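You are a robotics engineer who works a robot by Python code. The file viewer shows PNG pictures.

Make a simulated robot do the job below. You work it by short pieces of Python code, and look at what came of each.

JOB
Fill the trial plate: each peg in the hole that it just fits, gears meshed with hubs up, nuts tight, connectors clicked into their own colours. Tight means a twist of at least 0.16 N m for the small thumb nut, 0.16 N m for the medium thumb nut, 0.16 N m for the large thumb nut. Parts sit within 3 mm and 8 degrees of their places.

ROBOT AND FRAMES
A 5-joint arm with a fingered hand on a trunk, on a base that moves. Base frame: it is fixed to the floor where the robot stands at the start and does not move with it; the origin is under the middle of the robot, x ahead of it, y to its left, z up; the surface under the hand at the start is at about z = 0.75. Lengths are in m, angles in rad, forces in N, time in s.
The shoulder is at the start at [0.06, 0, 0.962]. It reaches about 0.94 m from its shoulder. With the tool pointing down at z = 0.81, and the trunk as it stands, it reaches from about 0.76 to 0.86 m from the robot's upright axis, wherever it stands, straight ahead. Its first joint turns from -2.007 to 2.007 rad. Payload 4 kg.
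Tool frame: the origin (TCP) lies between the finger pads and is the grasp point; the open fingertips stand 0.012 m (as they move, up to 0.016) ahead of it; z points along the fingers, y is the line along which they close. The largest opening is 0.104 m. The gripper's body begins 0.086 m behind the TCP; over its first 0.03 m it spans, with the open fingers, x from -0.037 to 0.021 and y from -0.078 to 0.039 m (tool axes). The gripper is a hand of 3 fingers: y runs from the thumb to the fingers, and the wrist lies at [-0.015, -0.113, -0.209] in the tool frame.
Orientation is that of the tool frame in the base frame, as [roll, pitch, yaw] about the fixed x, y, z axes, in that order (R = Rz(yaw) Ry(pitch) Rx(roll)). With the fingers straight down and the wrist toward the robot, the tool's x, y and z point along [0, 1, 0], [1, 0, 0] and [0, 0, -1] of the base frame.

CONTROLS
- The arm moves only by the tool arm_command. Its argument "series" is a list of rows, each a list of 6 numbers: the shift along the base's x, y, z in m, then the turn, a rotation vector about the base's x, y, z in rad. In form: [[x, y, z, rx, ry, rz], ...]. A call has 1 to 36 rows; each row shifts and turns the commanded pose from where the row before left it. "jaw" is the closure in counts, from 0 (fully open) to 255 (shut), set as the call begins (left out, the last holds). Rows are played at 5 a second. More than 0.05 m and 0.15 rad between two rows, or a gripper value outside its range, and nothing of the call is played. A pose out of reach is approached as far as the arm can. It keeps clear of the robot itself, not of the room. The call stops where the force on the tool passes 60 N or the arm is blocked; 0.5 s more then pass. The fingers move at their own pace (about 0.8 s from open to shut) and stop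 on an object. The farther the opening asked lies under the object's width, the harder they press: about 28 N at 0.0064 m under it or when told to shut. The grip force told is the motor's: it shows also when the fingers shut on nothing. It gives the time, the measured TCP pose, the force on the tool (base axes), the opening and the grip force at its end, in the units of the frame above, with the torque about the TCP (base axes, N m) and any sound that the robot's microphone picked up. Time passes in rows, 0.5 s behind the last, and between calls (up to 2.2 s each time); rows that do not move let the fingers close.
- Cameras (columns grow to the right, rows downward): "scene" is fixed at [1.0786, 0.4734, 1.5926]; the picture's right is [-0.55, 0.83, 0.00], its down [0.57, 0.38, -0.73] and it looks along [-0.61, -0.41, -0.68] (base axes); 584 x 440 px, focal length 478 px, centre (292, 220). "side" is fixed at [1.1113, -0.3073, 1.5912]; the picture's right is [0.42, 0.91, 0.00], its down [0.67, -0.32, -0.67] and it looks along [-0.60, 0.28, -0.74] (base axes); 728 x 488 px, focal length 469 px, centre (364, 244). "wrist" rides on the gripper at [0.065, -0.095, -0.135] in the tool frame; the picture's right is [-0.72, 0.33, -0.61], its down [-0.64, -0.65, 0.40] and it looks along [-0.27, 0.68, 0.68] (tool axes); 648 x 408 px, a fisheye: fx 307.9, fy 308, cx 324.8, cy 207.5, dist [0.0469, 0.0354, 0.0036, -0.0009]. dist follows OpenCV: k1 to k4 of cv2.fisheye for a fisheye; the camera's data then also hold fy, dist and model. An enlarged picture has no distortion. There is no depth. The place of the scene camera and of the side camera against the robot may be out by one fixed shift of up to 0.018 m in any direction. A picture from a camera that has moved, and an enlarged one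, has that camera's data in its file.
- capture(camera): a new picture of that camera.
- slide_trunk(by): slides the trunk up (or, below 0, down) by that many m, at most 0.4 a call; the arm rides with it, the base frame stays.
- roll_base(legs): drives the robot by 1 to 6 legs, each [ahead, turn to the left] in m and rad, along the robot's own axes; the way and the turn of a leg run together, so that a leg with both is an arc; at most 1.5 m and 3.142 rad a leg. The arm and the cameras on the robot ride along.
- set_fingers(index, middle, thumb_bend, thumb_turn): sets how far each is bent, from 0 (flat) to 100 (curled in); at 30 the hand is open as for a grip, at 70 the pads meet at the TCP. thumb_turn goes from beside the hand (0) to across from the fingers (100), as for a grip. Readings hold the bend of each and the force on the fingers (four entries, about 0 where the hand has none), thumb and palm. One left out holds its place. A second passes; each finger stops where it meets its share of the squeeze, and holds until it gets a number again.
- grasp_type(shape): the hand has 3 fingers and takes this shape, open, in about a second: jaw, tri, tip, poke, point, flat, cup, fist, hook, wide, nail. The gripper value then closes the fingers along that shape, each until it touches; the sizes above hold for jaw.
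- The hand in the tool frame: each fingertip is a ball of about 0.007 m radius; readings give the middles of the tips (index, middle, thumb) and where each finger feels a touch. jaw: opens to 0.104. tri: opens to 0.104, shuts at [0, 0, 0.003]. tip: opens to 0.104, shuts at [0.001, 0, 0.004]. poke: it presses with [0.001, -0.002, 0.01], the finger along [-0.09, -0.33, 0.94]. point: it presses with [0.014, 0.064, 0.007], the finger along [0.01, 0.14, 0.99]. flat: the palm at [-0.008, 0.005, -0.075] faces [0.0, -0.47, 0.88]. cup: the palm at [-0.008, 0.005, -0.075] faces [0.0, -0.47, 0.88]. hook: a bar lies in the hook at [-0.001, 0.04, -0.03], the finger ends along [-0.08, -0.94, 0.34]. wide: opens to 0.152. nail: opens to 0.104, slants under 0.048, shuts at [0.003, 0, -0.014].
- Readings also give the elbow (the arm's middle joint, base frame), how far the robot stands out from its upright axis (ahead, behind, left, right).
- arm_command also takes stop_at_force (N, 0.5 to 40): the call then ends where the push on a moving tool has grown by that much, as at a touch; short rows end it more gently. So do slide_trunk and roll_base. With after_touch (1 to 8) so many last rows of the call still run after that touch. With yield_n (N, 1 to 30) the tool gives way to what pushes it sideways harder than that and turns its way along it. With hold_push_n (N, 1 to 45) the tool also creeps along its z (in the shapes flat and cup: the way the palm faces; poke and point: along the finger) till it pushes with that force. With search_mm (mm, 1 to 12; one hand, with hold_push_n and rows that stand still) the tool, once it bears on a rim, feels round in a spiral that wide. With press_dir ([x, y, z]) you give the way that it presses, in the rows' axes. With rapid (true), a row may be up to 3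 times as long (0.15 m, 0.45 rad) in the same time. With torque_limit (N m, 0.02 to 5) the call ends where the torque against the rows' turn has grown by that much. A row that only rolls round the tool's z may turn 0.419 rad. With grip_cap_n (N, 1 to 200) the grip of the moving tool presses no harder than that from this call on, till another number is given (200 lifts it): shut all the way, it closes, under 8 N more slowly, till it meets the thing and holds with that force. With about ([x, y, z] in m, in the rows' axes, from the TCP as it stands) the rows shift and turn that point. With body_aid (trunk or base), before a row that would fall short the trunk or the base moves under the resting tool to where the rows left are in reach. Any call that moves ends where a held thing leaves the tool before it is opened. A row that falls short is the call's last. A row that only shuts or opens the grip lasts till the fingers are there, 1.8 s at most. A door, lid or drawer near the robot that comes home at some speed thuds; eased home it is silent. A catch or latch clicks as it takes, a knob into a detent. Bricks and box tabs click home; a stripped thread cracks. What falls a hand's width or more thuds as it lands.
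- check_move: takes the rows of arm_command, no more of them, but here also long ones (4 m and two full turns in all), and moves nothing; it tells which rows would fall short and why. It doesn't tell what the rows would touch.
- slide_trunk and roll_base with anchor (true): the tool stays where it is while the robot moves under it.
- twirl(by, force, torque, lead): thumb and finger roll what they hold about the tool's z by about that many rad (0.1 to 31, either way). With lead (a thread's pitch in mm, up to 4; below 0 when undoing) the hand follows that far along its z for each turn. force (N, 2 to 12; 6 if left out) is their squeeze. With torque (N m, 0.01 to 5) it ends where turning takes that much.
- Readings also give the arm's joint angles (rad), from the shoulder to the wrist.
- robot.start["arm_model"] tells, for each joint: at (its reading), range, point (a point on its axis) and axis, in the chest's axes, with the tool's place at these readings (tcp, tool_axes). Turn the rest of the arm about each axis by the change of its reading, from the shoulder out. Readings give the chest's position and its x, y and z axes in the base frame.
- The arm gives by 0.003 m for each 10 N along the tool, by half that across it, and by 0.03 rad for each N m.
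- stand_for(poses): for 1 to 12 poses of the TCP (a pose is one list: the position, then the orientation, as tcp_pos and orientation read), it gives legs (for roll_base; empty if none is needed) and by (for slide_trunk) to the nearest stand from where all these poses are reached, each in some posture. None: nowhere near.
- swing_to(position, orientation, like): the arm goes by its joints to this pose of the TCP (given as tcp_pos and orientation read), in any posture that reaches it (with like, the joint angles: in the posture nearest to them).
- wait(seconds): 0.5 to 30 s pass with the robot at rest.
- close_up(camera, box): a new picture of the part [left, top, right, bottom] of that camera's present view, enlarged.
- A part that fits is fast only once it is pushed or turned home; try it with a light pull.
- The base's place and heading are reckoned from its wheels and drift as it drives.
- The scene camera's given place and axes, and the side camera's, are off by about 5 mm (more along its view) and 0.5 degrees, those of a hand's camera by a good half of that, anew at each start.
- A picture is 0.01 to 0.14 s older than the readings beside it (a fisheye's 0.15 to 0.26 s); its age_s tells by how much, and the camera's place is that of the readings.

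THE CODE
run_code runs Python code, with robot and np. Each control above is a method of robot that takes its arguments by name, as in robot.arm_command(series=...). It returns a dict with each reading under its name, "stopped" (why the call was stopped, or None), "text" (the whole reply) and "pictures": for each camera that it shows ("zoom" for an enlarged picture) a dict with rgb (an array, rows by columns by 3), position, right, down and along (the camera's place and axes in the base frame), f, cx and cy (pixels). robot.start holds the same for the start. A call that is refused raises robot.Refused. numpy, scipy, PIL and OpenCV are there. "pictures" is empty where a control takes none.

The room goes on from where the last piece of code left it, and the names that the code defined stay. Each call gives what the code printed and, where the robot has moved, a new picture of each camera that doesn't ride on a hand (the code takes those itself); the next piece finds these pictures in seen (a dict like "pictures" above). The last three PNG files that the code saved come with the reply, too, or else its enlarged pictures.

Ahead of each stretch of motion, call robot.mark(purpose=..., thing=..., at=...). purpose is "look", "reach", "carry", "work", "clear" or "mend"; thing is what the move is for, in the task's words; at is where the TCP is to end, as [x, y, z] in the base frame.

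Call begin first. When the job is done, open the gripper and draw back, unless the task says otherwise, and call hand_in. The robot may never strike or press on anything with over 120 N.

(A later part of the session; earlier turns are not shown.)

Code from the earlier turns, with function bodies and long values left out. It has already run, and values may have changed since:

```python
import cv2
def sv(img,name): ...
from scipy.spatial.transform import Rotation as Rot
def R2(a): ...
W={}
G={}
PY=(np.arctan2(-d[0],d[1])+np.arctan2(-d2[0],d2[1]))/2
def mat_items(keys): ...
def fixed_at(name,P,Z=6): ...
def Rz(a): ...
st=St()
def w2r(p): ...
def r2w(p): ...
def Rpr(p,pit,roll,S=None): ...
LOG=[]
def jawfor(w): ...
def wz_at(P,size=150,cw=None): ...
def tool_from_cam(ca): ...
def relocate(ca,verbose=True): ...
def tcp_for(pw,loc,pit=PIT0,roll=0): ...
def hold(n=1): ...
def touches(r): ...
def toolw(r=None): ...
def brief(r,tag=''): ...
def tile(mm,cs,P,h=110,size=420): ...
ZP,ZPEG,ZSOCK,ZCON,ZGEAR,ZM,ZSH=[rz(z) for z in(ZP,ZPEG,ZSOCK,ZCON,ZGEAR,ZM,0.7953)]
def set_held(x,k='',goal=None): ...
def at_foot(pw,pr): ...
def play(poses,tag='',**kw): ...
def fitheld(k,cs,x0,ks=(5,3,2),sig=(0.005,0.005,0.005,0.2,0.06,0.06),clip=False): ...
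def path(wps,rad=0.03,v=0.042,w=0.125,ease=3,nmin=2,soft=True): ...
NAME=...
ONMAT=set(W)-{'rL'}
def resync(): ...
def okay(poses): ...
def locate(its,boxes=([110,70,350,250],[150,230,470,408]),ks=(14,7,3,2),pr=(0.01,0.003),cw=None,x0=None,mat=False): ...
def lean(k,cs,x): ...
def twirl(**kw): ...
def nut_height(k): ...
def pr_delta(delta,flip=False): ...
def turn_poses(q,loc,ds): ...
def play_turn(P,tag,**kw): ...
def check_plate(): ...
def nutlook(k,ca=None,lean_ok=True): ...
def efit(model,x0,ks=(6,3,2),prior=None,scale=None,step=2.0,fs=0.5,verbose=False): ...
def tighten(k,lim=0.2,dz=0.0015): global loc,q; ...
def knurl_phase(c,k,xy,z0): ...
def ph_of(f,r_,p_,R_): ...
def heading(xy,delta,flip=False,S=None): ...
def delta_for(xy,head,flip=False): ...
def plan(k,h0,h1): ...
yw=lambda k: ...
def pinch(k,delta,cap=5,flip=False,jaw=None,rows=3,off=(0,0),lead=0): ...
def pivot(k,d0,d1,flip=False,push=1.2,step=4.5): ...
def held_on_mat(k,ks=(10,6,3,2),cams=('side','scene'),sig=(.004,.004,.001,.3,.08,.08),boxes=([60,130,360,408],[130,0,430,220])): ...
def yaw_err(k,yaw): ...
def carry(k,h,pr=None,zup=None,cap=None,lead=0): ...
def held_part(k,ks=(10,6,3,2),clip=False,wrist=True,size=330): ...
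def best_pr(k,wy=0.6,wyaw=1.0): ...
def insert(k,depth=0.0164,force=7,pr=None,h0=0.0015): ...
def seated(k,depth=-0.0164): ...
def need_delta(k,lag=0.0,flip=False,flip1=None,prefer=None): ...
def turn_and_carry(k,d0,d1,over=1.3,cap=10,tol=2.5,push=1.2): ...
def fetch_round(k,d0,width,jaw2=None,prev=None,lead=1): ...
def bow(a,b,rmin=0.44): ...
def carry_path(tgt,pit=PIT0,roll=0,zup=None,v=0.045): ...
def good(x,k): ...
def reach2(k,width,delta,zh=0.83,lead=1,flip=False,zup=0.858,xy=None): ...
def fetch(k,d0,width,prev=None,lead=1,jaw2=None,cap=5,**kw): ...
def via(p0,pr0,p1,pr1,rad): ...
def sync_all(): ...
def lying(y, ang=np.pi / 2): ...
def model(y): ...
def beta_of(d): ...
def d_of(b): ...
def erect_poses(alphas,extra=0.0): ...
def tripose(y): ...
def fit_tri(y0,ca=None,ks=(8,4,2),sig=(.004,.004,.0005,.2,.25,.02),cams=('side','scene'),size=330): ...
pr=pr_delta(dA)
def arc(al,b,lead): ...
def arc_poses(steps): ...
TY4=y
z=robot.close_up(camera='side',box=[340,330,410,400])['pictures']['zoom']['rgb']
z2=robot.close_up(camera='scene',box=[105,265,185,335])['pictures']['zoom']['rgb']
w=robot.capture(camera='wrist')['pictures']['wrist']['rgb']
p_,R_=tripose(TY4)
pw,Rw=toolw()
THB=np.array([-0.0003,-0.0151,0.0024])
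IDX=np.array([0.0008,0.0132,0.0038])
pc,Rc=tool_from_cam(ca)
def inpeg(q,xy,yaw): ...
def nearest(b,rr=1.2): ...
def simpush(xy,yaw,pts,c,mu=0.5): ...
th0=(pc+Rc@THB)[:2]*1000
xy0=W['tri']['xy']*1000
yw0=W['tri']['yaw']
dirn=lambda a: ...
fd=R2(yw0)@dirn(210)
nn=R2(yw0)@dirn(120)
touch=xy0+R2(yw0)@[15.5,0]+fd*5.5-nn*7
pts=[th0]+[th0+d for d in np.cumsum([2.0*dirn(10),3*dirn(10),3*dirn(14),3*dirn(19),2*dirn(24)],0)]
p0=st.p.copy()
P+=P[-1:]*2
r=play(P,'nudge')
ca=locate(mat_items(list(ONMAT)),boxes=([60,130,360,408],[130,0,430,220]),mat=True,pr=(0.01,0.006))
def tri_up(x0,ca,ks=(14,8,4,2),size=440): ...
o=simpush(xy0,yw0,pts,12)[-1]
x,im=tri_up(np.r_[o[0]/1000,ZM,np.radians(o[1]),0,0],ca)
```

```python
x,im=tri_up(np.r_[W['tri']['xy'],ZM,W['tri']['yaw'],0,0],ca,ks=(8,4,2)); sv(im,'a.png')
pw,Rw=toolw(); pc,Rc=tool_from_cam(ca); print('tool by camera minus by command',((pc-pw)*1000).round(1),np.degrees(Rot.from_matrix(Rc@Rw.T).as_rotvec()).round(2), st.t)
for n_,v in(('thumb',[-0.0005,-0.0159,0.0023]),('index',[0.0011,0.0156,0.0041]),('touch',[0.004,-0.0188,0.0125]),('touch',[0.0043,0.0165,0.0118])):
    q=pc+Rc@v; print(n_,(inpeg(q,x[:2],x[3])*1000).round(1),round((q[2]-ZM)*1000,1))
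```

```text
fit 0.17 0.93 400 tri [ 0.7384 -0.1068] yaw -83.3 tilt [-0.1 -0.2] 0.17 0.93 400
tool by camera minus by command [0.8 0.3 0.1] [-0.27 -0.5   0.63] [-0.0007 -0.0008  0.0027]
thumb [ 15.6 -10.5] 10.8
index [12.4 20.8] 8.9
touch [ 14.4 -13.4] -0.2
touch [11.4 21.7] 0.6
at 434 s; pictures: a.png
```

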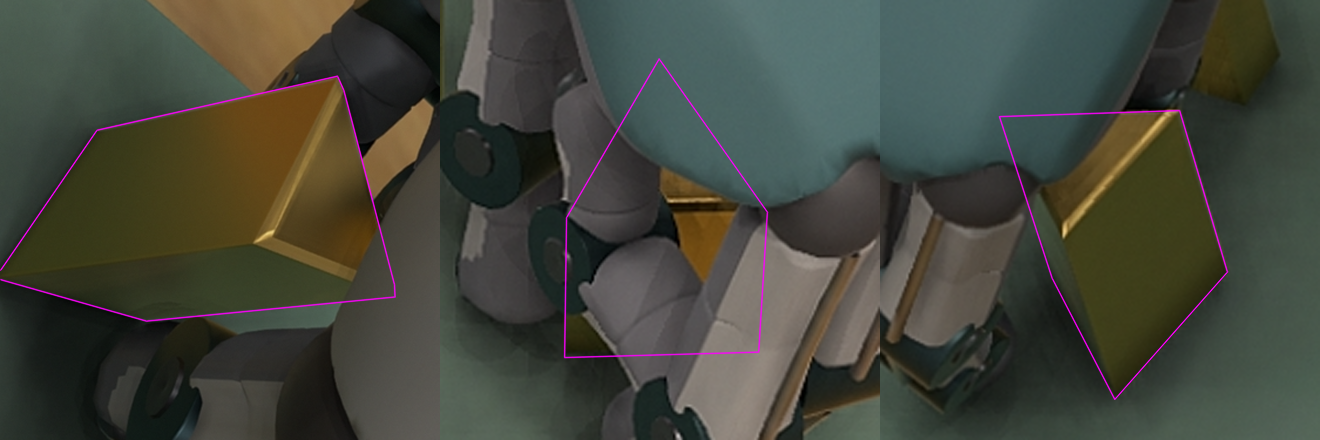

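```python
relocate(ca); W['tri']['xy']=x[:2].copy(); W['tri']['yaw']=x[3]
THB=np.array([-0.0005,-0.0159,0.0023]); th0=(pc+Rc@THB)[:2]*1000; xy0=x[:2]*1000; yw0=x[3]
pts=[th0]+[th0+d for d in np.cumsum([1.5*dirn(25),3*dirn(14),3.3*dirn(12),3.3*dirn(17),2.7*dirn(22),1.2*dirn(26)],0)]
for c in(8,12,15.5): print(c,[(float(o[1]),float(o[2])) for o in simpush(xy0,yw0,pts,c)])
p0=st.p.copy(); P=[]
for i,q in enumerate(pts[1:]):
    p=p0+np.r_[(q-th0)/1000,min(0.0035,0.0025*(i+1))]; P.append((p,Rpr(p,*pr)))
P+=P[-1:]*2
robot.mark(purpose='mend',thing=NAME['tri'],at=list(P[-1][0]))
r=play(P,'nudge'); touches(r)
ca=locate(mat_items(list(ONMAT)),boxes=([60,130,360,408],[130,0,430,220]),mat=True,pr=(0.01,0.006))
best=None
for c in(8,12,15.5,60):
    o=simpush(xy0,yw0,pts,c)[-1] if c<50 else (xy0,np.degrees(yw0))
    x_,im=tri_up(np.r_[o[0]/1000,ZM,np.radians(o[1]),0,0],ca); 
    sv(im,'a%d.png'%min(2,[8,12,15.5,60].index(c))) if c<50 else None
```

```text
shift [-1.4 -1.1  2.5] change [-0.8 -0.3 -0.1] rot err [-0.27 -0.5   0.63]
8 [(-83.3, 4.9), (-76.1, 5.5), (-65.0, 6.8), (-54.0, 7.9), (-45.6, 8.6), (-42.0, 8.9)]
12 [(-83.3, 4.9), (-78.2, 5.2), (-70.6, 6.1), (-63.1, 6.9), (-57.1, 7.5), (-54.5, 7.8)]
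15.5 [(-83.3, 4.9), (-79.5, 5.0), (-73.9, 5.7), (-68.4, 6.4), (-64.0, 6.9), (-62.1, 7.1)]
nudge t 435.4 tcp-cmd [ 0.1  0.5 -2.3] z 0.7768 F [-0.1, -1.0, 0.0] T [0.04, 0.02, -0.02] w 0.0173 g 0.0 | stop: None
    mean force: [-0.3, -0.57, -0.08]
   tips [[0.0, 0.015, 0.0042], [-0.0088, -0.003, -0.0471], [-0.0005, -0.0159, 0.0023]] ff [0.0, 0.1, 0.0, 0.0, 0.4, 0.0] bend [63.0, 93.0, 64.0, 100.0]
locate 0.24 0.99 410 fit 0.17 0.95 511 tri [ 0.7447 -0.1033] yaw -62.0 tilt [-0.1  0.1] 0.17 0.95 511
fit 0.16 0.95 514 tri [ 0.7447 -0.1033] yaw -62.0 tilt [-0.2  0.1] 0.16 0.95 514
fit 0.18 0.95 512 tri [ 0.7447 -0.1033] yaw -62.0 tilt [-0.2  0. ] 0.18 0.95 512
fit 0.18 0.95 505 tri [ 0.7447 -0.1033] yaw -62.0 tilt [-0.2  0.1] 0.18 0.95 505
at 435 s; pictures: scene, side, a0.png, a1.png, a2.png
```

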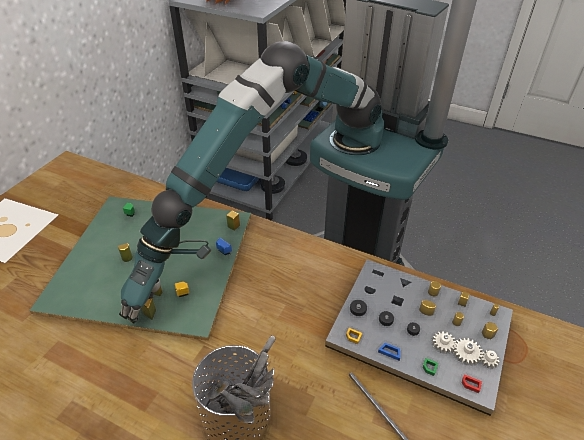

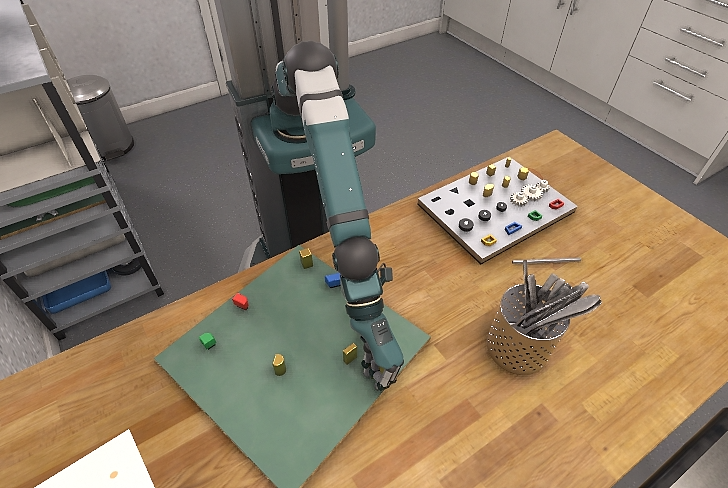

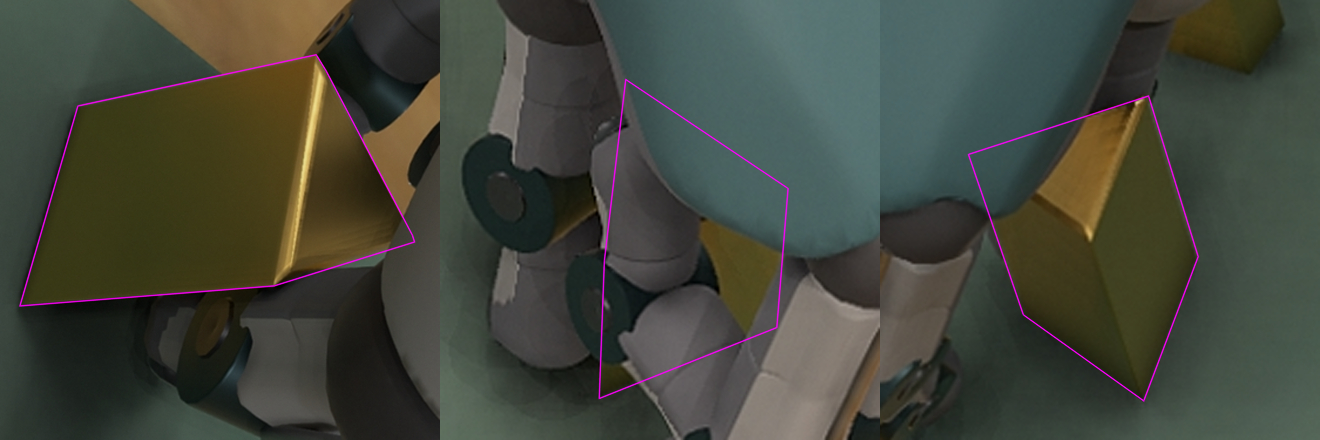

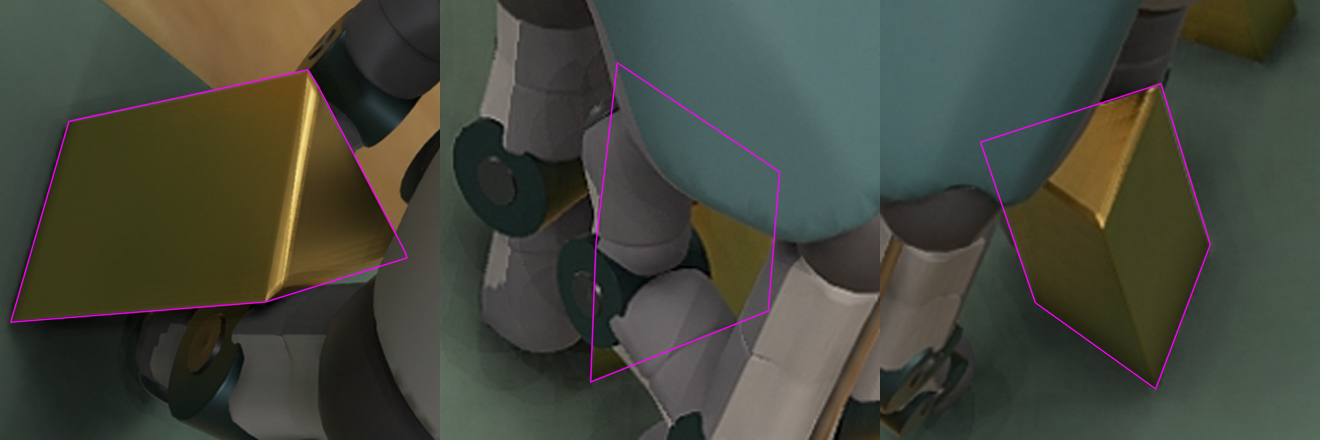

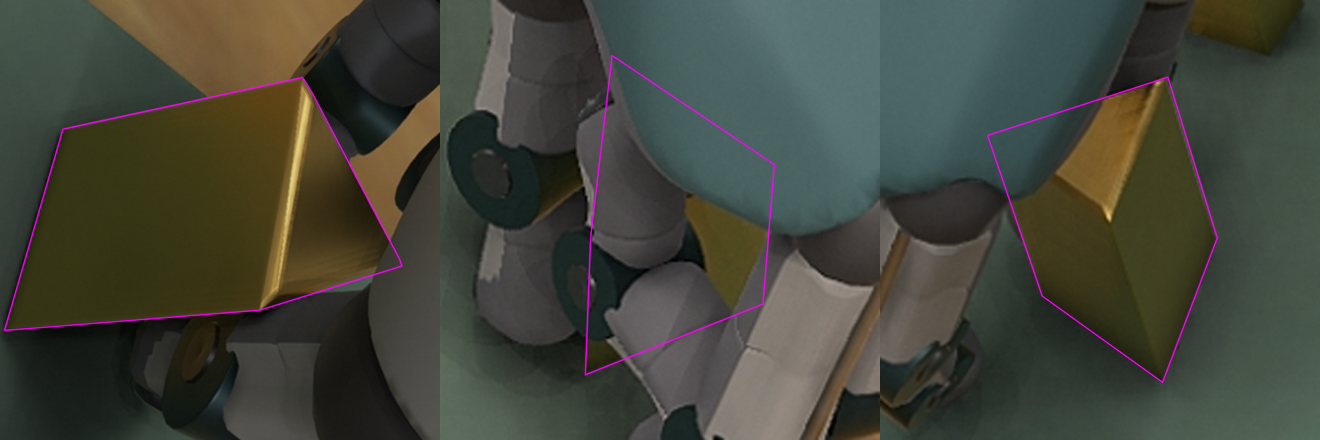

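```python
x=x_; W['tri']['xy']=x[:2].copy(); W['tri']['yaw']=x[3]; relocate(ca); pc,Rc=tool_from_cam(ca)
dT=delta_for(G['tri']['xy'],PY+np.radians(60)); print('delta at hole',np.degrees(dT))
def want(xy): return np.degrees(heading(w2r(np.r_[xy,.8])[:2],dT))-60
th0=(pc+Rc@THB)[:2]*1000; xy0=x[:2]*1000; yw0=x[3]
print('gap, contact',nearest(R2(yw0).T@(th0-xy0)))
for L in(10,11,12,13,14):
    pts=[th0]+[th0+d for d in np.cumsum([L*f*dirn(a) for f,a in((.15,24),(.27,27),(.27,31),(.21,35),(.10,38))],0)]
    o=simpush(xy0,yw0,pts,15.5)[-1]; print(L,o,round(want(o[0]/1000),1))
```

```text
shift [-1.1 -0.8  3. ] change [0.3 0.3 0.5] rot err [-0.24 -0.39  0.55]
delta at hole 23.553435884875427
gap, contact (np.float64(-0.5658767321066804), array([10.5022, -2.8855]), array([-0.5  ,  0.866]))
10 (array([750.4, -98.6]), np.float64(-45.2), np.float64(7.4), np.float64(-0.0)) -44.4
11 (array([750.8, -98.1]), np.float64(-43.8), np.float64(7.4), np.float64(-0.0)) -44.3
12 (array([751.2, -97.6]), np.float64(-42.5), np.float64(7.3), np.float64(-0.0)) -44.3
13 (array([751.6, -97.2]), np.float64(-41.1), np.float64(7.1), np.float64(-0.0)) -44.2
14 (array([751.9, -96.7]), np.float64(-39.8), np.float64(7.0), np.float64(-0.0)) -44.2
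at 435 s; pictures: none, as the robot has not moved
```

```python
L=11.2
pts=[th0]+[th0+d for d in np.cumsum([L*f*dirn(a) for f,a in((.15,24),(.27,27),(.27,31),(.21,35),(.10,38))],0)]
p0=st.p.copy(); P=[]
for q in pts[1:]:
    p=p0+np.r_[(q-th0)/1000,0]; P.append((p,Rpr(p,*pr)))
P+=P[-1:]*2
robot.mark(purpose='mend',thing=NAME['tri'],at=list(P[-1][0]))
r=play(P,'nudge'); touches(r)
ca=locate(mat_items(list(ONMAT)),boxes=([60,130,360,408],[130,0,430,220]),mat=True,pr=(0.01,0.006)); relocate(ca)
o=simpush(xy0,yw0,pts,15.5)[-1]
x,im=tri_up(np.r_[o[0]/1000,ZM,np.radians(o[1]),0,0],ca); sv(im,'a.png'); print('want',want(x[:2]))
W['tri']['xy']=x[:2].copy(); W['tri']['yaw']=x[3]
for tag,r_,p_,R_ in LOG[:60]:
    if r_['shape']!='tip' and tag in('close','grasp','carry'): print(tag,r_['time'],r_['shape'],r_['gripper_width'],r_['bend'],r_['fingertips'],r_['finger forces'],r_.get('touch'))
```

```text
nudge t 436.9 tcp-cmd [ 0.2 -0.  -1.6] z 0.7775 F [0.1, -0.5, 0.3] T [0.01, -0.01, 0.0] w 0.0173 g 0.1 | stop: None
    mean force: [-0.04, -0.43, 0.14] / touch: [-, -, [0.0076, -0.0225, -0.0306]]
   tips [[0.0, 0.015, 0.0042], [-0.0088, -0.003, -0.0471], [-0.0005, -0.0159, 0.0023]] ff [0.0, 0.0, 0.0, 0.1, 0.6, 0.0] bend [63.0, 93.0, 64.0, 100.0]
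locate 0.12 0.93 417 shift [-1.4 -0.8  3.1] change [-0.3 -0.   0.1] rot err [-0.24 -0.31  0.41]
fit 0.14 0.96 478 tri [ 0.751  -0.0973] yaw -55.3 tilt [-1.1  5. ] 0.14 0.96 478
want -44.255017741507785
close 6.0 jaw 0.015 [65.0, 65.0, 63.0, 100.0] [[0.006, 0.0138, 0.004], [-0.0107, 0.0124, 0.0044], [-0.0004, -0.0167, 0.0024]] [4.8, 1.8, 0.1, 0.0, 6.7, 0.1] [[0.0038, 0.0102, 0.0038], [-0.0069, 0.0095, 0.0039], [-0.0004, -0.0111, 0.0028]]
carry 10.4 jaw 0.0139 [65.0, 66.0, 64.0, 100.0] [[0.006, 0.0138, 0.004], [-0.0114, 0.0124, 0.0023], [-0.0013, -0.0148, 0.0035]] [13.3, 7.5, 0.1, 0.1, 17.6, 0.1] [[0.0036, 0.0099, 0.0038], [-0.0079, 0.0087, 0.0039], [-0.0001, -0.0101, 0.0029]]
close 40.6 jaw 0.0118 [66.0, 67.0, 66.0, 100.0] [[0.0071, 0.0121, 0.0041], [-0.0117, 0.0115, 0.0031], [-0.0004, -0.011, 0.0018]] [9.0, 6.0, 0.0, 0.1, 15.1, 0.0] [[0.0044, 0.008, 0.0038], [-0.0067, 0.009, 0.0024], [-0.0001, -0.0077, 0.0022]]
carry 46.0 jaw 0.0086 [68.0, 66.0, 67.0, 100.0] [[0.004, 0.011, 0.0031], [-0.0133, 0.0127, 0.0035], [-0.0033, -0.0108, 0.0028]] [17.2, 14.6, 0.0, 0.0, 20.2, 0.1] [[0.0014, 0.0083, 0.0037], [-0.0098, 0.0094, 0.0039], [-0.0024, -0.0061, 0.0028]]
close 59.4 jaw 0.0162 [66.0, 66.0, 63.0, 100.0] [[0.0056, 0.0134, 0.0035], [-0.0106, 0.0124, 0.0031], [-0.0003, -0.0143, 0.0029]] [2.5, 0.7, 0.0, 0.0, 3.3, 0.0] [[0.0041, 0.0093, 0.0054], [-0.0067, 0.0084, 0.0031], [-0.0007, -0.0087, 0.0031]]
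carry 64.7 jaw 0.0112 [67.0, 67.0, 65.0, 100.0] [[0.0061, 0.0114, 0.0038], [-0.011, 0.012, 0.004], [0.0019, -0.0139, 0.0029]] [4.5, 2.4, 0.0, 0.0, 5.6, 0.0] [[0.0037, 0.0079, 0.0039], [-0.0077, 0.0076, 0.0036], [-0.0008, -0.0084, 0.0031]]
close 77.4 jaw 0.0128 [67.0, 68.0, 64.0, 100.0] [[0.0062, 0.0126, 0.0044], [-0.0114, 0.0098, 0.0036], [-0.0002, -0.0141, 0.0017]] [6.7, 4.3, 0.0, 0.0, 9.5, 0.1] [[0.0029, 0.0079, 0.0022], [-0.0074, 0.0073, 0.0038], [-0.0002, -0.009, 0.001]]
carry 82.3 jaw 0.0128 [67.0, 68.0, 64.0, 100.0] [[0.0062, 0.0126, 0.0044], [-0.0114, 0.0098, 0.0036], [-0.0002, -0.0141, 0.0017]] [6.4, 4.3, 0.1, 0.0, 9.2, 0.1] [[0.0031, 0.0082, 0.0025], [-0.0074, 0.0077, 0.0035], [-0.0003, -0.0089, 0.0018]]
at 437 s; pictures: scene, side, a.png
```

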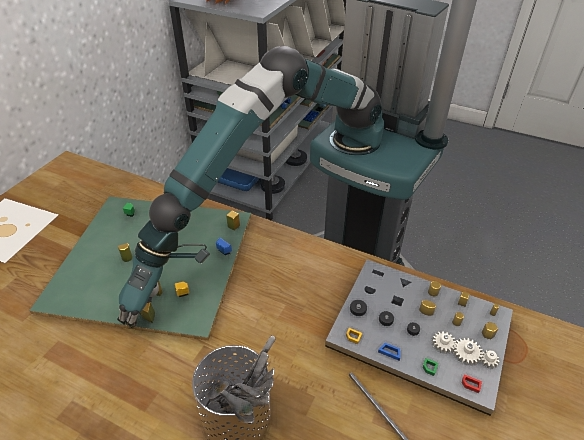

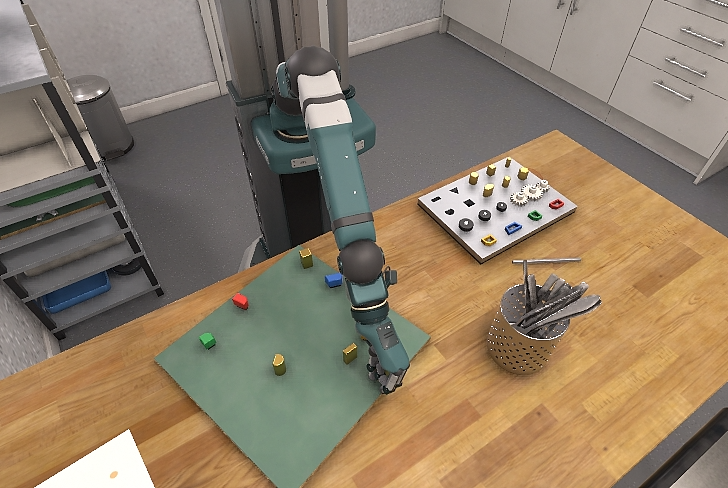

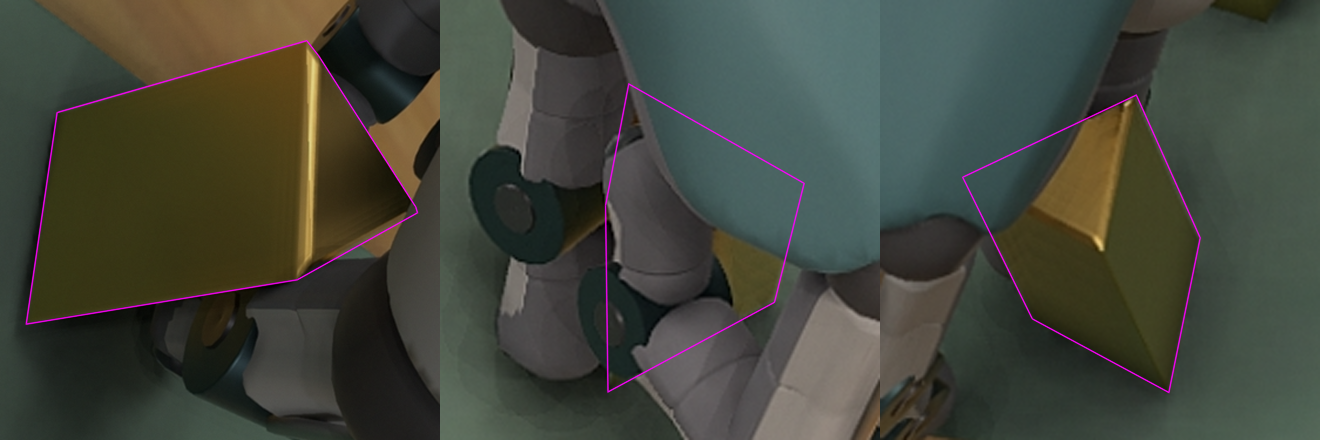

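```python
prT=pr_delta(dT); LOCJ=np.array([-0.0008,-0.0010,0.0033])
back=st.p+np.r_[dirn(235)*0.0065,0.001]
hv=tcp_for(np.r_[W['tri']['xy']+[-0.001,0],ZM+0.066],LOCJ,*prT)
P=[(st.p+(back-st.p)*f,None) for f in(0.25,0.6,1.0)]; P=[(p,Rpr(p,*pr)) for p,_ in P]
keep=(st.p,st.R); st.p,st.R=P[-1]
P+=path([(np.r_[back[:2],hv[2]],)+tuple(pr),(hv,)+tuple(prT)],rad=0.012,v=0.025,ease=2); st.p,st.R=keep
print(okay(P),len(P))
robot.mark(purpose='mend',thing=NAME['tri'],at=list(hv))
r=play(P,'off'); touches(r)
r=robot.grasp_type(shape='jaw'); st.r=r; brief(r,'shape'); touches(r)
ca=locate(mat_items(list(ONMAT)),boxes=([60,130,360,408],[130,0,430,220]),mat=True,pr=(0.01,0.006)); relocate(ca)
x,im=tri_up(np.r_[W['tri']['xy'],ZM,W['tri']['yaw'],0,0],ca); sv(im,'a.png'); print('want',want(x[:2]))
W['tri']['xy']=x[:2].copy(); W['tri']['yaw']=x[3]
```

```text
True 9
off t 439.1 tcp-cmd [ 2.1  0.2 -2.7] z 0.8293 F [-0.4, 0.6, 0.5] T [0.01, 0.04, -0.01] w 0.0175 g 0.1 | stop: None
   tips [[0.0, 0.015, 0.0042], [-0.0088, -0.003, -0.0471], [-0.0005, -0.0159, 0.0023]] ff [0.0, 0.0, 0.1, 0.1, 0.1, 0.0] bend [63.0, 93.0, 64.0, 100.0]
shape t 440.0 tcp-cmd [ 2.2  0.4 -2.8] z 0.8292 F [-0.1, -0.3, -0.4] T [0.03, 0.02, -0.04] w 0.0942 g 0.0 | stop: None
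   tips [[0.0053, 0.0541, 0.0044], [-0.0109, 0.0503, 0.0043], [0.0006, -0.0567, 0.0037]] ff [0.1, 0.0, 0.0, 0.0, 0.0, 0.1] bend [33.0, 37.0, 33.0, 97.0]
locate 0.15 0.98 317 shift [-1.3 -0.3  3.4] change [0.1 0.5 0.3] rot err [-0.23 -0.28  0.65]
fit 0.19 0.78 603 tri [ 0.7508 -0.0971] yaw -56.2 tilt [-0.1 -0.1] 0.19 0.78 603
want -44.20079176990881
at 440 s; pictures: scene, side, a.png
```

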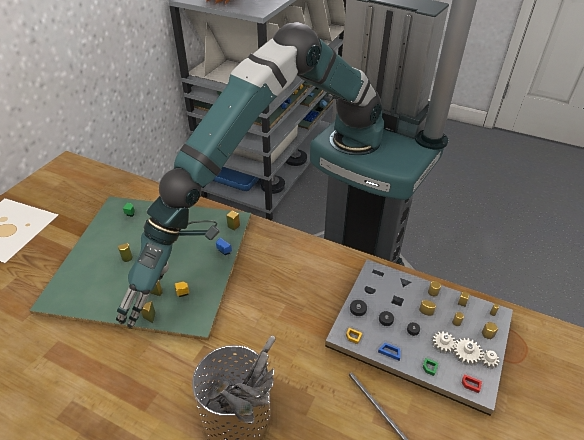

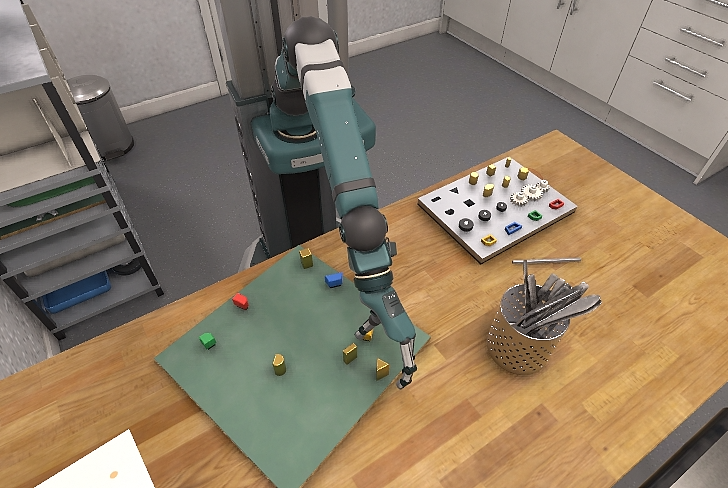

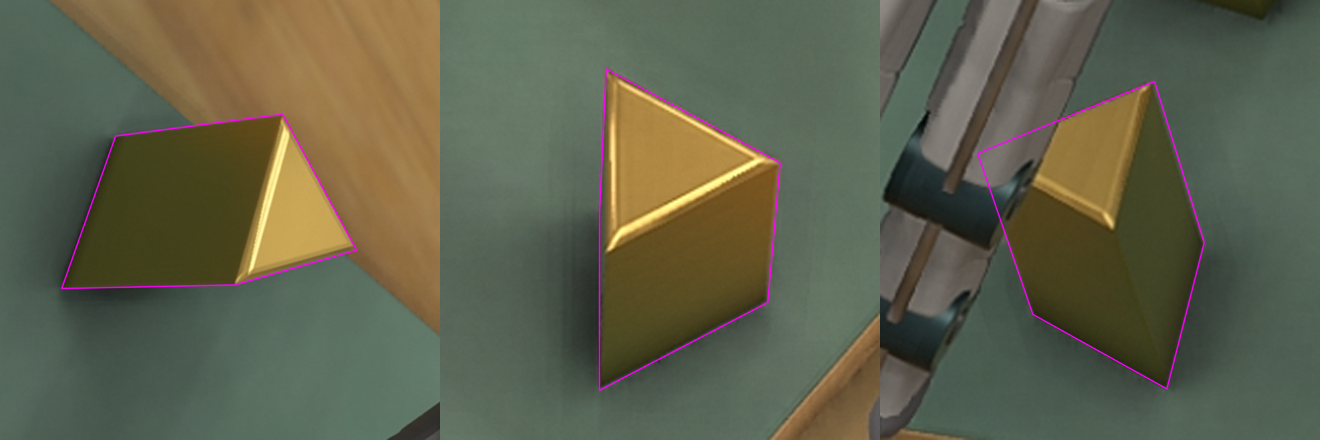

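```python
JI,JM,JT=np.array([0.006,0.024,0.004]),np.array([-0.011,0.024,0.004]),np.array([-0.0003,-0.0245,0.0023])
fn_=np.degrees(x[3])+60; xy0=x[:2]*1000; yw0=x[3]
i0=xy0+dirn(fn_)*(7.75+7+3)+dirn(fn_+90)*9.8
pA=tcp_for(np.r_[i0/1000,ZM+0.0178],JI,*prT); RA=Rpr(pA,*prT); hd=np.degrees(np.arctan2(RA[1,1],RA[0,1])); print('hand heading',hd)
for n_,v in(('index',JI),('middle',JM),('thumb',JT)):
    q=r2w(pA+RA@v); print(n_,(inpeg(q,x[:2],np.radians(fn_))*1000).round(1),round((q[2]-ZM)*1000,1),'to rect',(inpeg(q,W['rect']['xy'],W['rect']['yaw'])*1000).round(1))
steps=[2.5,5.5,8.5,11,12]
pts=[i0]+[i0-s*dirn(hd) for s in steps]; print(simpush(xy0,yw0,pts,15.5))
P=hold(2)+path([(np.r_[pA[:2],st.p[2]-0.008],)+tuple(prT),(pA,)+tuple(prT)],rad=0.005,v=0.02,ease=2,soft=False)
for s in steps:
    p=pA-np.r_[dirn(hd)*s/1000,0]; P.append((p,Rpr(p,*prT)))
P+=P[-1:]*2; print(okay(P),len(P))
```

```text
hand heading 15.764729273053876
index [17.7  9.8] 17.8 to rect [80.8 29.7]
middle [21.1 -5.9] 23.4 to rect [81.  13.6]
thumb [-28.6  -5.5] 21.5 to rect [32.4 23.5]
[(array([750.8, -97.1]), np.float64(-56.2), np.float64(22.7), np.float64(0.6)), (array([748.9, -98.1]), np.float64(-53.5), np.float64(22.3), np.float64(0.0)), (array([746.6, -99.3]), np.float64(-50.1), np.float64(21.8), np.float64(0.0)), (array([ 744.7, -100.3]), np.float64(-47.1), np.float64(21.5), np.float64(0.0)), (array([ 743.9, -100.7]), np.float64(-45.9), np.float64(21.3), np.float64(0.0))]
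True 14
at 440 s; pictures: scene, side
```

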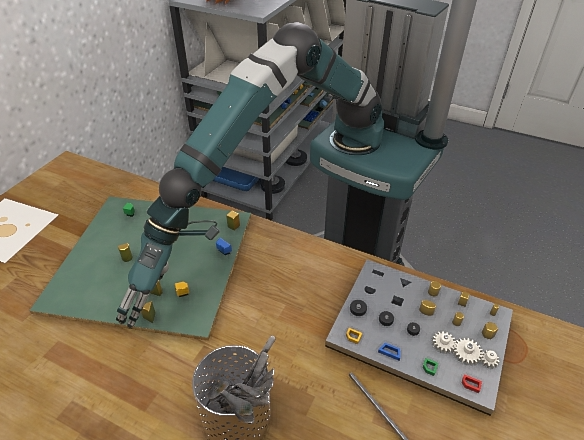

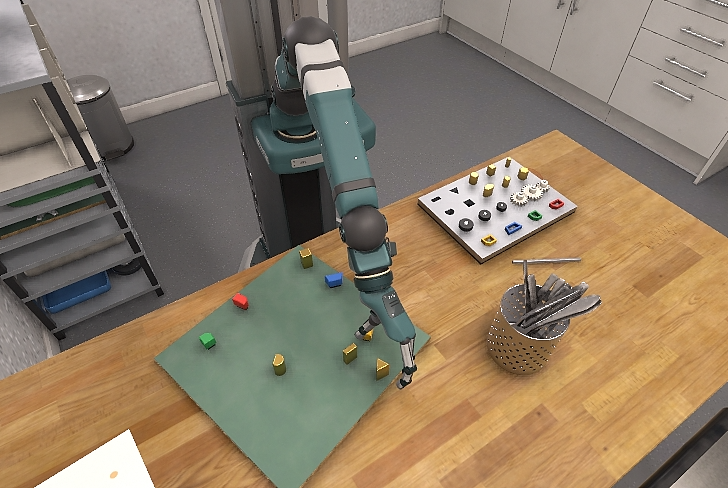

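```python
steps=[2.5,5.5,8.5,11,13,14]
P=hold(2)+path([(np.r_[pA[:2],st.p[2]-0.008],)+tuple(prT),(pA,)+tuple(prT)],rad=0.005,v=0.02,ease=2,soft=False)
for s in steps:
    p=pA-np.r_[dirn(hd)*s/1000,0]; P.append((p,Rpr(p,*prT)))
P+=P[-1:]*2
robot.mark(purpose='mend',thing=NAME['tri'],at=list(P[-1][0]))
r=play(P,'square',jaw=jawfor(0.034)); touches(r)
ca=locate(mat_items(list(ONMAT)),boxes=([60,130,360,408],[130,0,430,220]),mat=True,pr=(0.01,0.006)); relocate(ca)
x,im=tri_up(np.r_[0.7425,-0.101,ZM,np.radians(-45),0,0],ca); sv(im,'a.png'); print('want',want(x[:2]))
W['tri']['xy']=x[:2].copy(); W['tri']['yaw']=x[3]
pc,Rc=tool_from_cam(ca)
for n_,v in zip(('index','middle','thumb'),r['fingertips']):
    q=pc+Rc@v; print(n_,(inpeg(q,x[:2],x[3]+np.pi/3)*1000).round(1),round((q[2]-ZM)*1000,1))
```

```text
square t 445.0 tcp-cmd [ 1.6  0.3 -2.2] z 0.7849 F [-0.5, 0.3, 0.4] T [0.02, 0.01, -0.04] w 0.0349 g 0.1 | stop: None
    mean force: [0.81, 0.48, -0.33] / touch: [[0.0058, 0.0168, 0.0042], -, -]
   tips [[0.0059, 0.024, 0.0035], [-0.0111, 0.0239, 0.004], [0.0004, -0.0256, 0.0038]] ff [0.4, 0.1, 0.0, 0.0, 0.0, 0.0] bend [58.0, 57.0, 57.0, 100.0]
locate 0.18 1.0 355 shift [-1.5 -1.   3.4] change [-0.2 -0.6 -0. ] rot err [-0.41 -0.42  0.73]
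fit 0.22 0.87 465 tri [ 0.7424 -0.0996] yaw -45.4 tilt [ 1.1 -0.1] 0.22 0.87 465
want -44.55451348205228
index [14.4  7. ] 18.4
middle [14.7 -9.2] 23.7
thumb [-35.1   0.5] 19.8
at 445 s; pictures: scene, side, a.png
```

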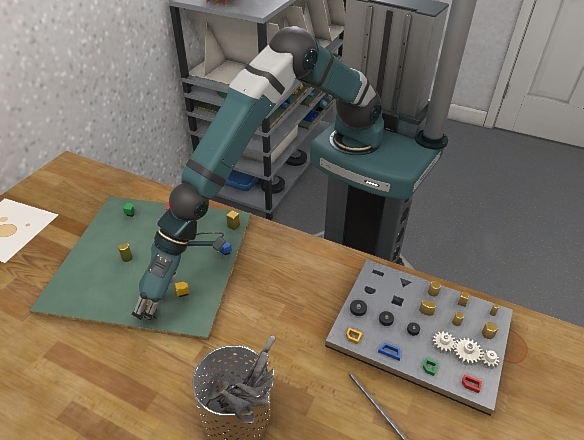

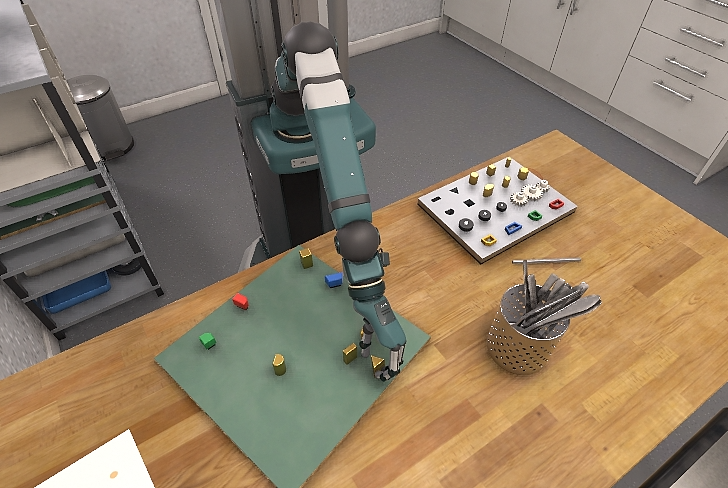

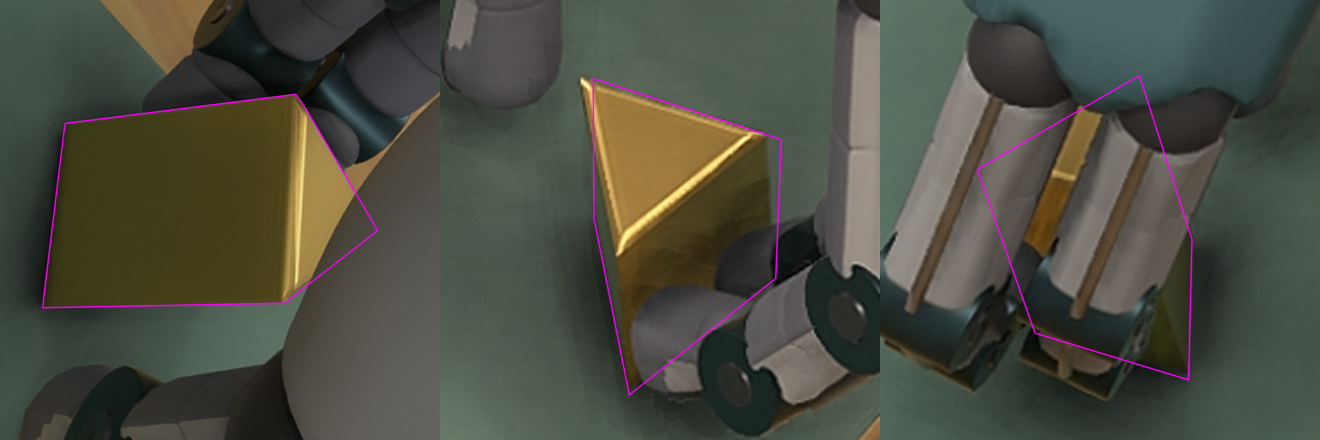

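```python
mid=np.r_[x[:2],ZM+0.025]; cs=[wz_at(mid,135,ca)]+[fixed_at(n,mid) for n in('side','scene')]; res=[]
for d in([0,0,0,0,0,0],[0,-0.0015,0,0,0,0],[0,0,0,0,0.04,0],[-0.001,-0.001,0,-0.03,0.03,-0.03],[0,-0.001,0,0,0.06,-0.03]):
    x_,i,mm=fitheld('tri',cs,x+np.array(d),ks=(8,4,2),sig=(.005,.005,.001,.3,.1,.1)); print(x_[:2],round((x_[2]-ZM)*1000,1),np.degrees(x_[3:]).round(1)); res.append((i['inl']*i['n'],x_,mm))
_,x2,mm=max(res,key=lambda t:t[0]); sv(tile(mm,cs,mid,h=125,size=440),'a.png')
```

```text
fit 0.22 0.89 452 [ 0.7425 -0.0997] -0.2 [-45.3   1.   -0.2]
fit 0.22 0.89 452 [ 0.7425 -0.0997] -0.2 [-45.3   1.   -0.2]
fit 0.22 0.89 452 [ 0.7425 -0.0997] -0.2 [-45.3   1.   -0.2]
fit 0.21 0.88 445 [ 0.7425 -0.0996] -0.2 [-45.3   1.2  -0.2]
fit 0.2 0.89 452 [ 0.7425 -0.0996] -0.2 [-45.3   1.1  -0.2]
at 445 s; pictures: a.png
```

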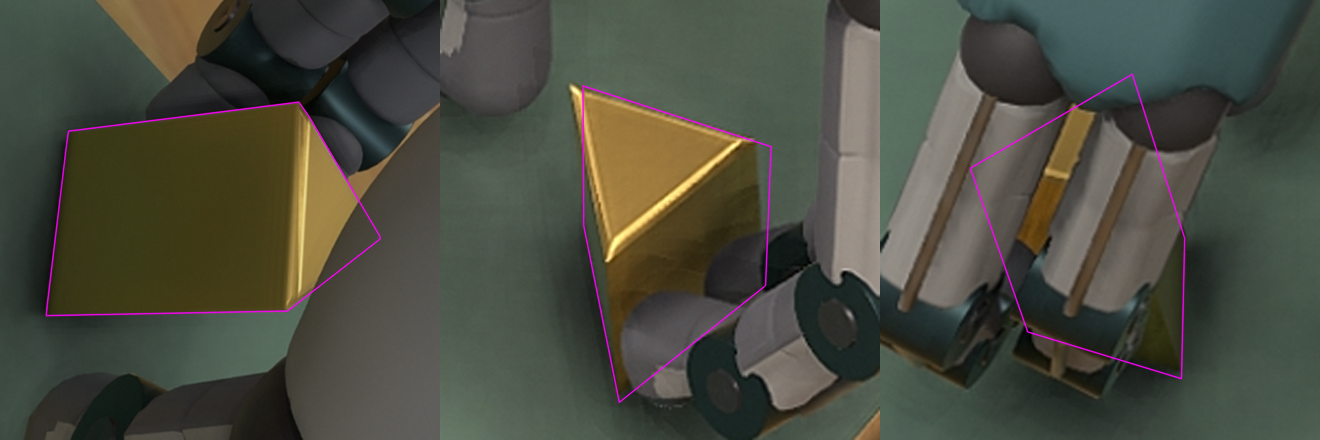

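```python
fd_=np.degrees(x[3])+60
# thumb on the line through the corner, pads equally far from corner and flat
JT=np.array([0.0,-0.025,0.003])
t_xy=x[:2]+[0,-0.0005]-dirn(fd_)*(0.0155+0.007+0.0057)
pB=tcp_for(np.r_[t_xy,ZM+0.033],JT,*prT)
p1=st.p+(pB-st.p)*[0.6,0.6,0.1]
P=[(p,Rpr(p,*prT)) for p in(p1,st.p+(pB-st.p)*[0.95,0.95,0.6],pB,pB,pB)]
robot.mark(purpose='reach',thing=NAME['tri'],at=list(pB))
r=play(P,'rise'); touches(r)
ca=locate(mat_items(list(ONMAT)),boxes=([60,130,360,408],[130,0,430,220]),mat=True,pr=(0.01,0.006)); relocate(ca)
x,im=tri_up(np.r_[x[:2],ZM,x[3],0,0],ca); sv(im,'a.png'); print('want',want(x[:2]))
W['tri']['xy']=x[:2].copy(); W['tri']['yaw']=x[3]
pc,Rc=tool_from_cam(ca)
for n_,v in zip(('index','middle','thumb','thumb nominal'),r['fingertips']+[JT]):
    q=pc+Rc@v; print(n_,(inpeg(q,x[:2],x[3]+np.pi/3)*1000).round(1),round((q[2]-ZM)*1000,1))
```

```text
rise t 446.1 tcp-cmd [ 0.1  0.  -1.1] z 0.7982 F [-1.0, 0.6, 0.0] T [-0.02, -0.03, -0.02] w 0.0335 g 0.1 | stop: None
    mean force: [-0.3, 0.68, 0.15]
   tips [[0.0059, 0.024, 0.0035], [-0.0111, 0.0239, 0.004], [0.0004, -0.0256, 0.0038]] ff [0.0, 0.0, 0.1, 0.0, 0.0, 0.1] bend [57.0, 57.0, 57.0, 100.0]
locate 0.18 1.0 346 shift [-1.1 -1.1  3.1] change [ 0.5 -0.1 -0.3] rot err [-0.3  -0.38  0.69]
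fit 0.14 0.96 528 tri [ 0.7422 -0.0996] yaw -46.0 tilt [-0.1  0. ] 0.14 0.96 528
want -44.55408829712357
index [20.3  6.2] 31.0
middle [ 20.7 -10. ] 36.2
thumb [-29.1  -0.9] 32.3
thumb nominal [-28.5  -1. ] 33.2
at 446 s; pictures: scene, side, a.png
```

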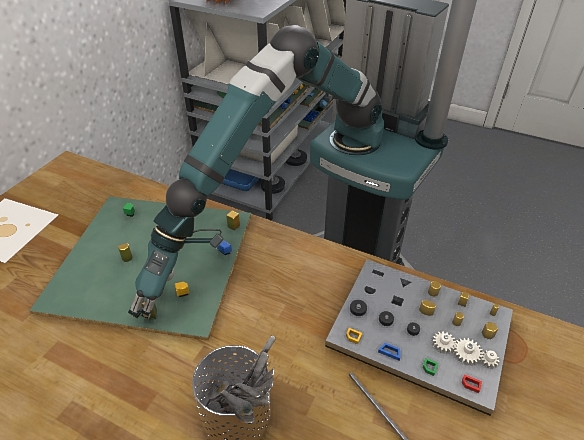

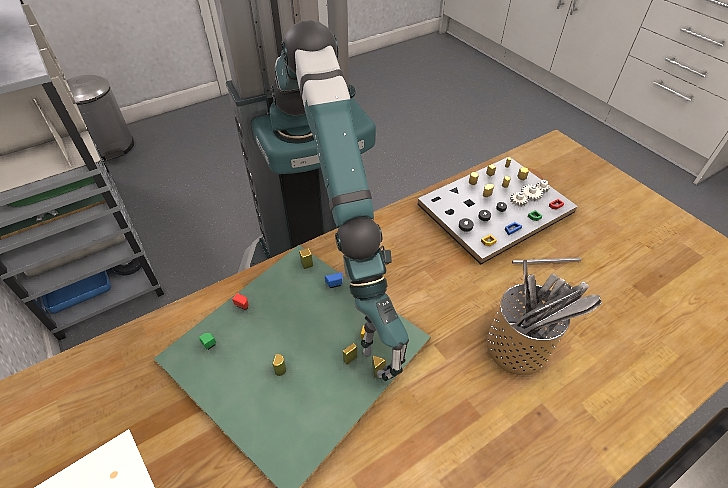

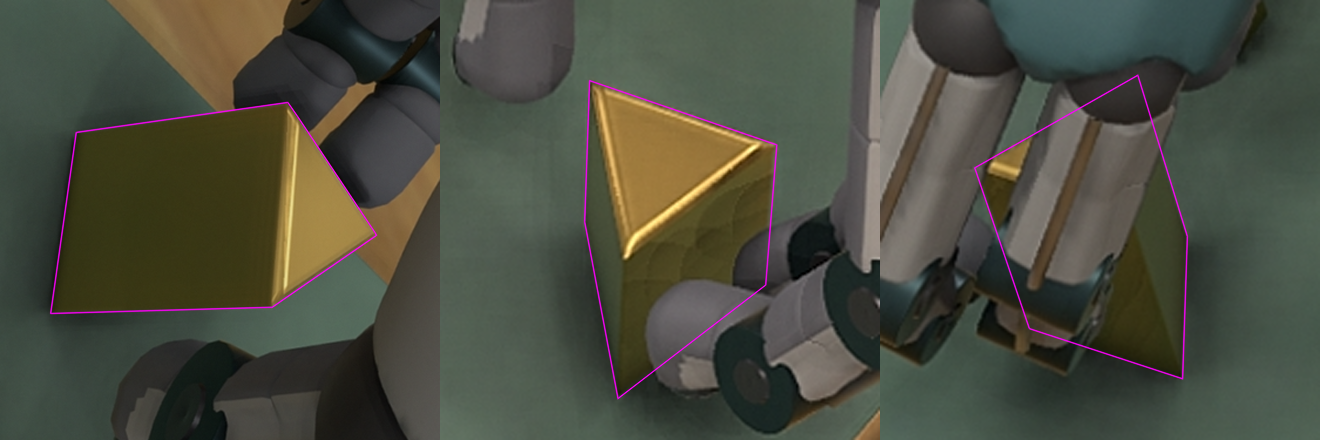

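```python
p=st.p+np.r_[dirn(fd_+90)*0.0007,0]; P=[(p,Rpr(p,*prT))]*2
robot.mark(purpose='reach',thing=NAME['tri'],at=list(p))
r=play(P+P,'close',jaw=255,grip_cap_n=7); touches(r)
set_held(np.r_[W['tri']['xy'],ZM,W['tri']['yaw'],0,0])
x,im=held_on_mat('tri'); sv(im,'a.png')
p,R=at_foot(np.r_[G['tri']['xy'],ZP],prT); Q=Rz(-st.th)@R@st.hR; print('yaw error to come',yaw_err('tri',np.arctan2(Q[1,0],Q[0,0])))
```

```text
close t 447.4 tcp-cmd [ 0.7 -0.3 -1.3] z 0.798 F [-0.3, -0.4, 0.5] T [0.0, -0.01, 0.04] w 0.019 g 6.5 | stop: None
    mean force: [0.8, 0.52, 0.4] / touch: [-, -, [-0.005, -0.0127, 0.0039]]
   tips [[0.0058, 0.0124, 0.0039], [-0.0117, 0.0159, 0.0031], [0.0002, -0.0173, 0.0022]] ff [0.1, 0.2, 0.0, 0.0, 0.7, 0.0] bend [66.0, 63.0, 61.0, 100.0]
held [10.3  3.6 34.7] tilt [0. 0.] yaw -46.0 
locate 0.2 1.0 352 shift [-1.7 -0.7  2.9] change [-0.6  0.4 -0.2] rot err [-0.27 -0.36  0.62]
fit 0.12 0.85 477 moved [-1.   0.6] z 0.3 yaw diff 5.5
held [11.6  2.3 34.1] tilt [ 3.5 -0.8] yaw -40.5 
yaw error to come 4.060377571214801
at 447 s; pictures: scene, side, a.png
```

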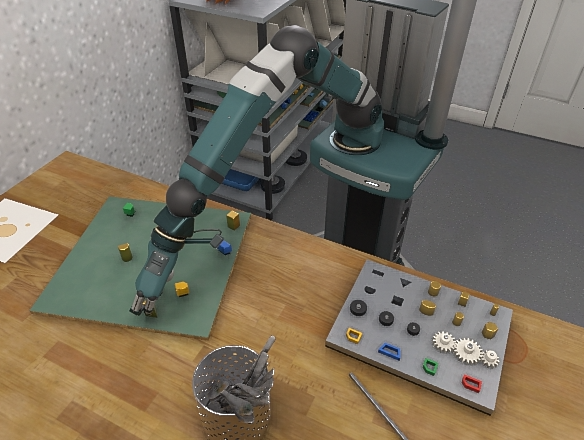

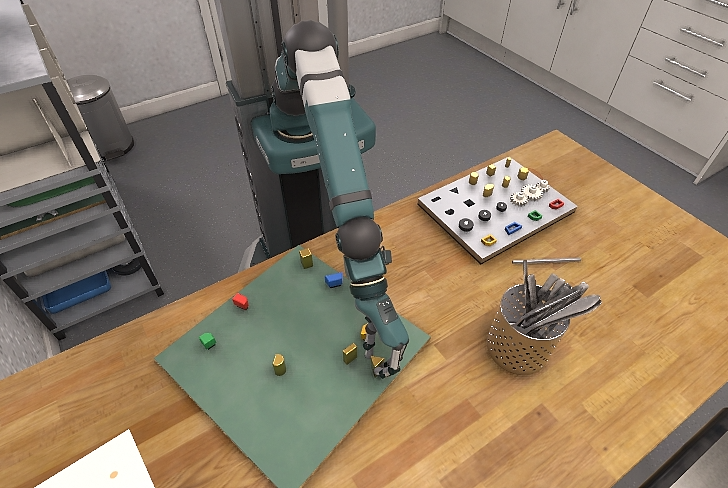

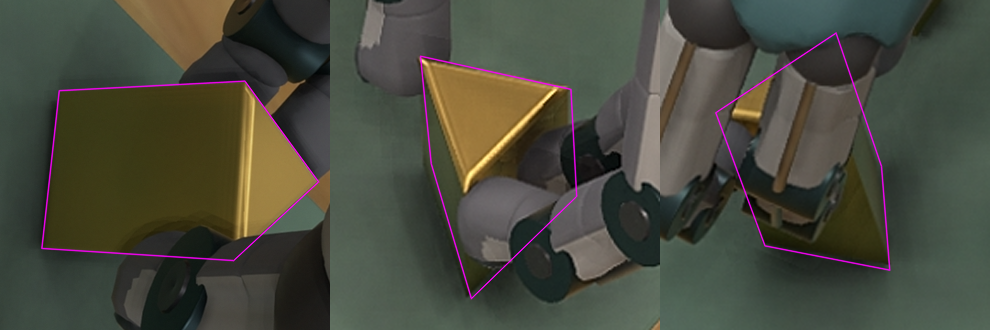

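```python
r=robot.capture(camera='wrist'); print(r['text'][:900])
ca=locate(mat_items(list(ONMAT)),boxes=([60,130,360,408],[130,0,430,220]),mat=True,pr=(0.01,0.006))
mid=np.r_[x[:2],ZM+0.025]; cs=[wz_at(mid,135,ca)]+[fixed_at(n,mid) for n in('side','scene')]
x_,i,mm=fitheld('tri',cs,x,ks=(14,8,4,2),sig=(.005,.005,.001,.3,.1,.1)); print(x_[:2],round((x_[2]-ZM)*1000,1),np.degrees(x_[3:]).round(1))
sv(tile(mm,cs,mid,h=125,size=440),'a.png')
```

```text
taken
locate 0.2 1.0 347 fit 0.14 0.86 447 [ 0.7412 -0.0989] 0.3 [-40.4   3.5  -0.8]
at 447 s; pictures: a.png
```

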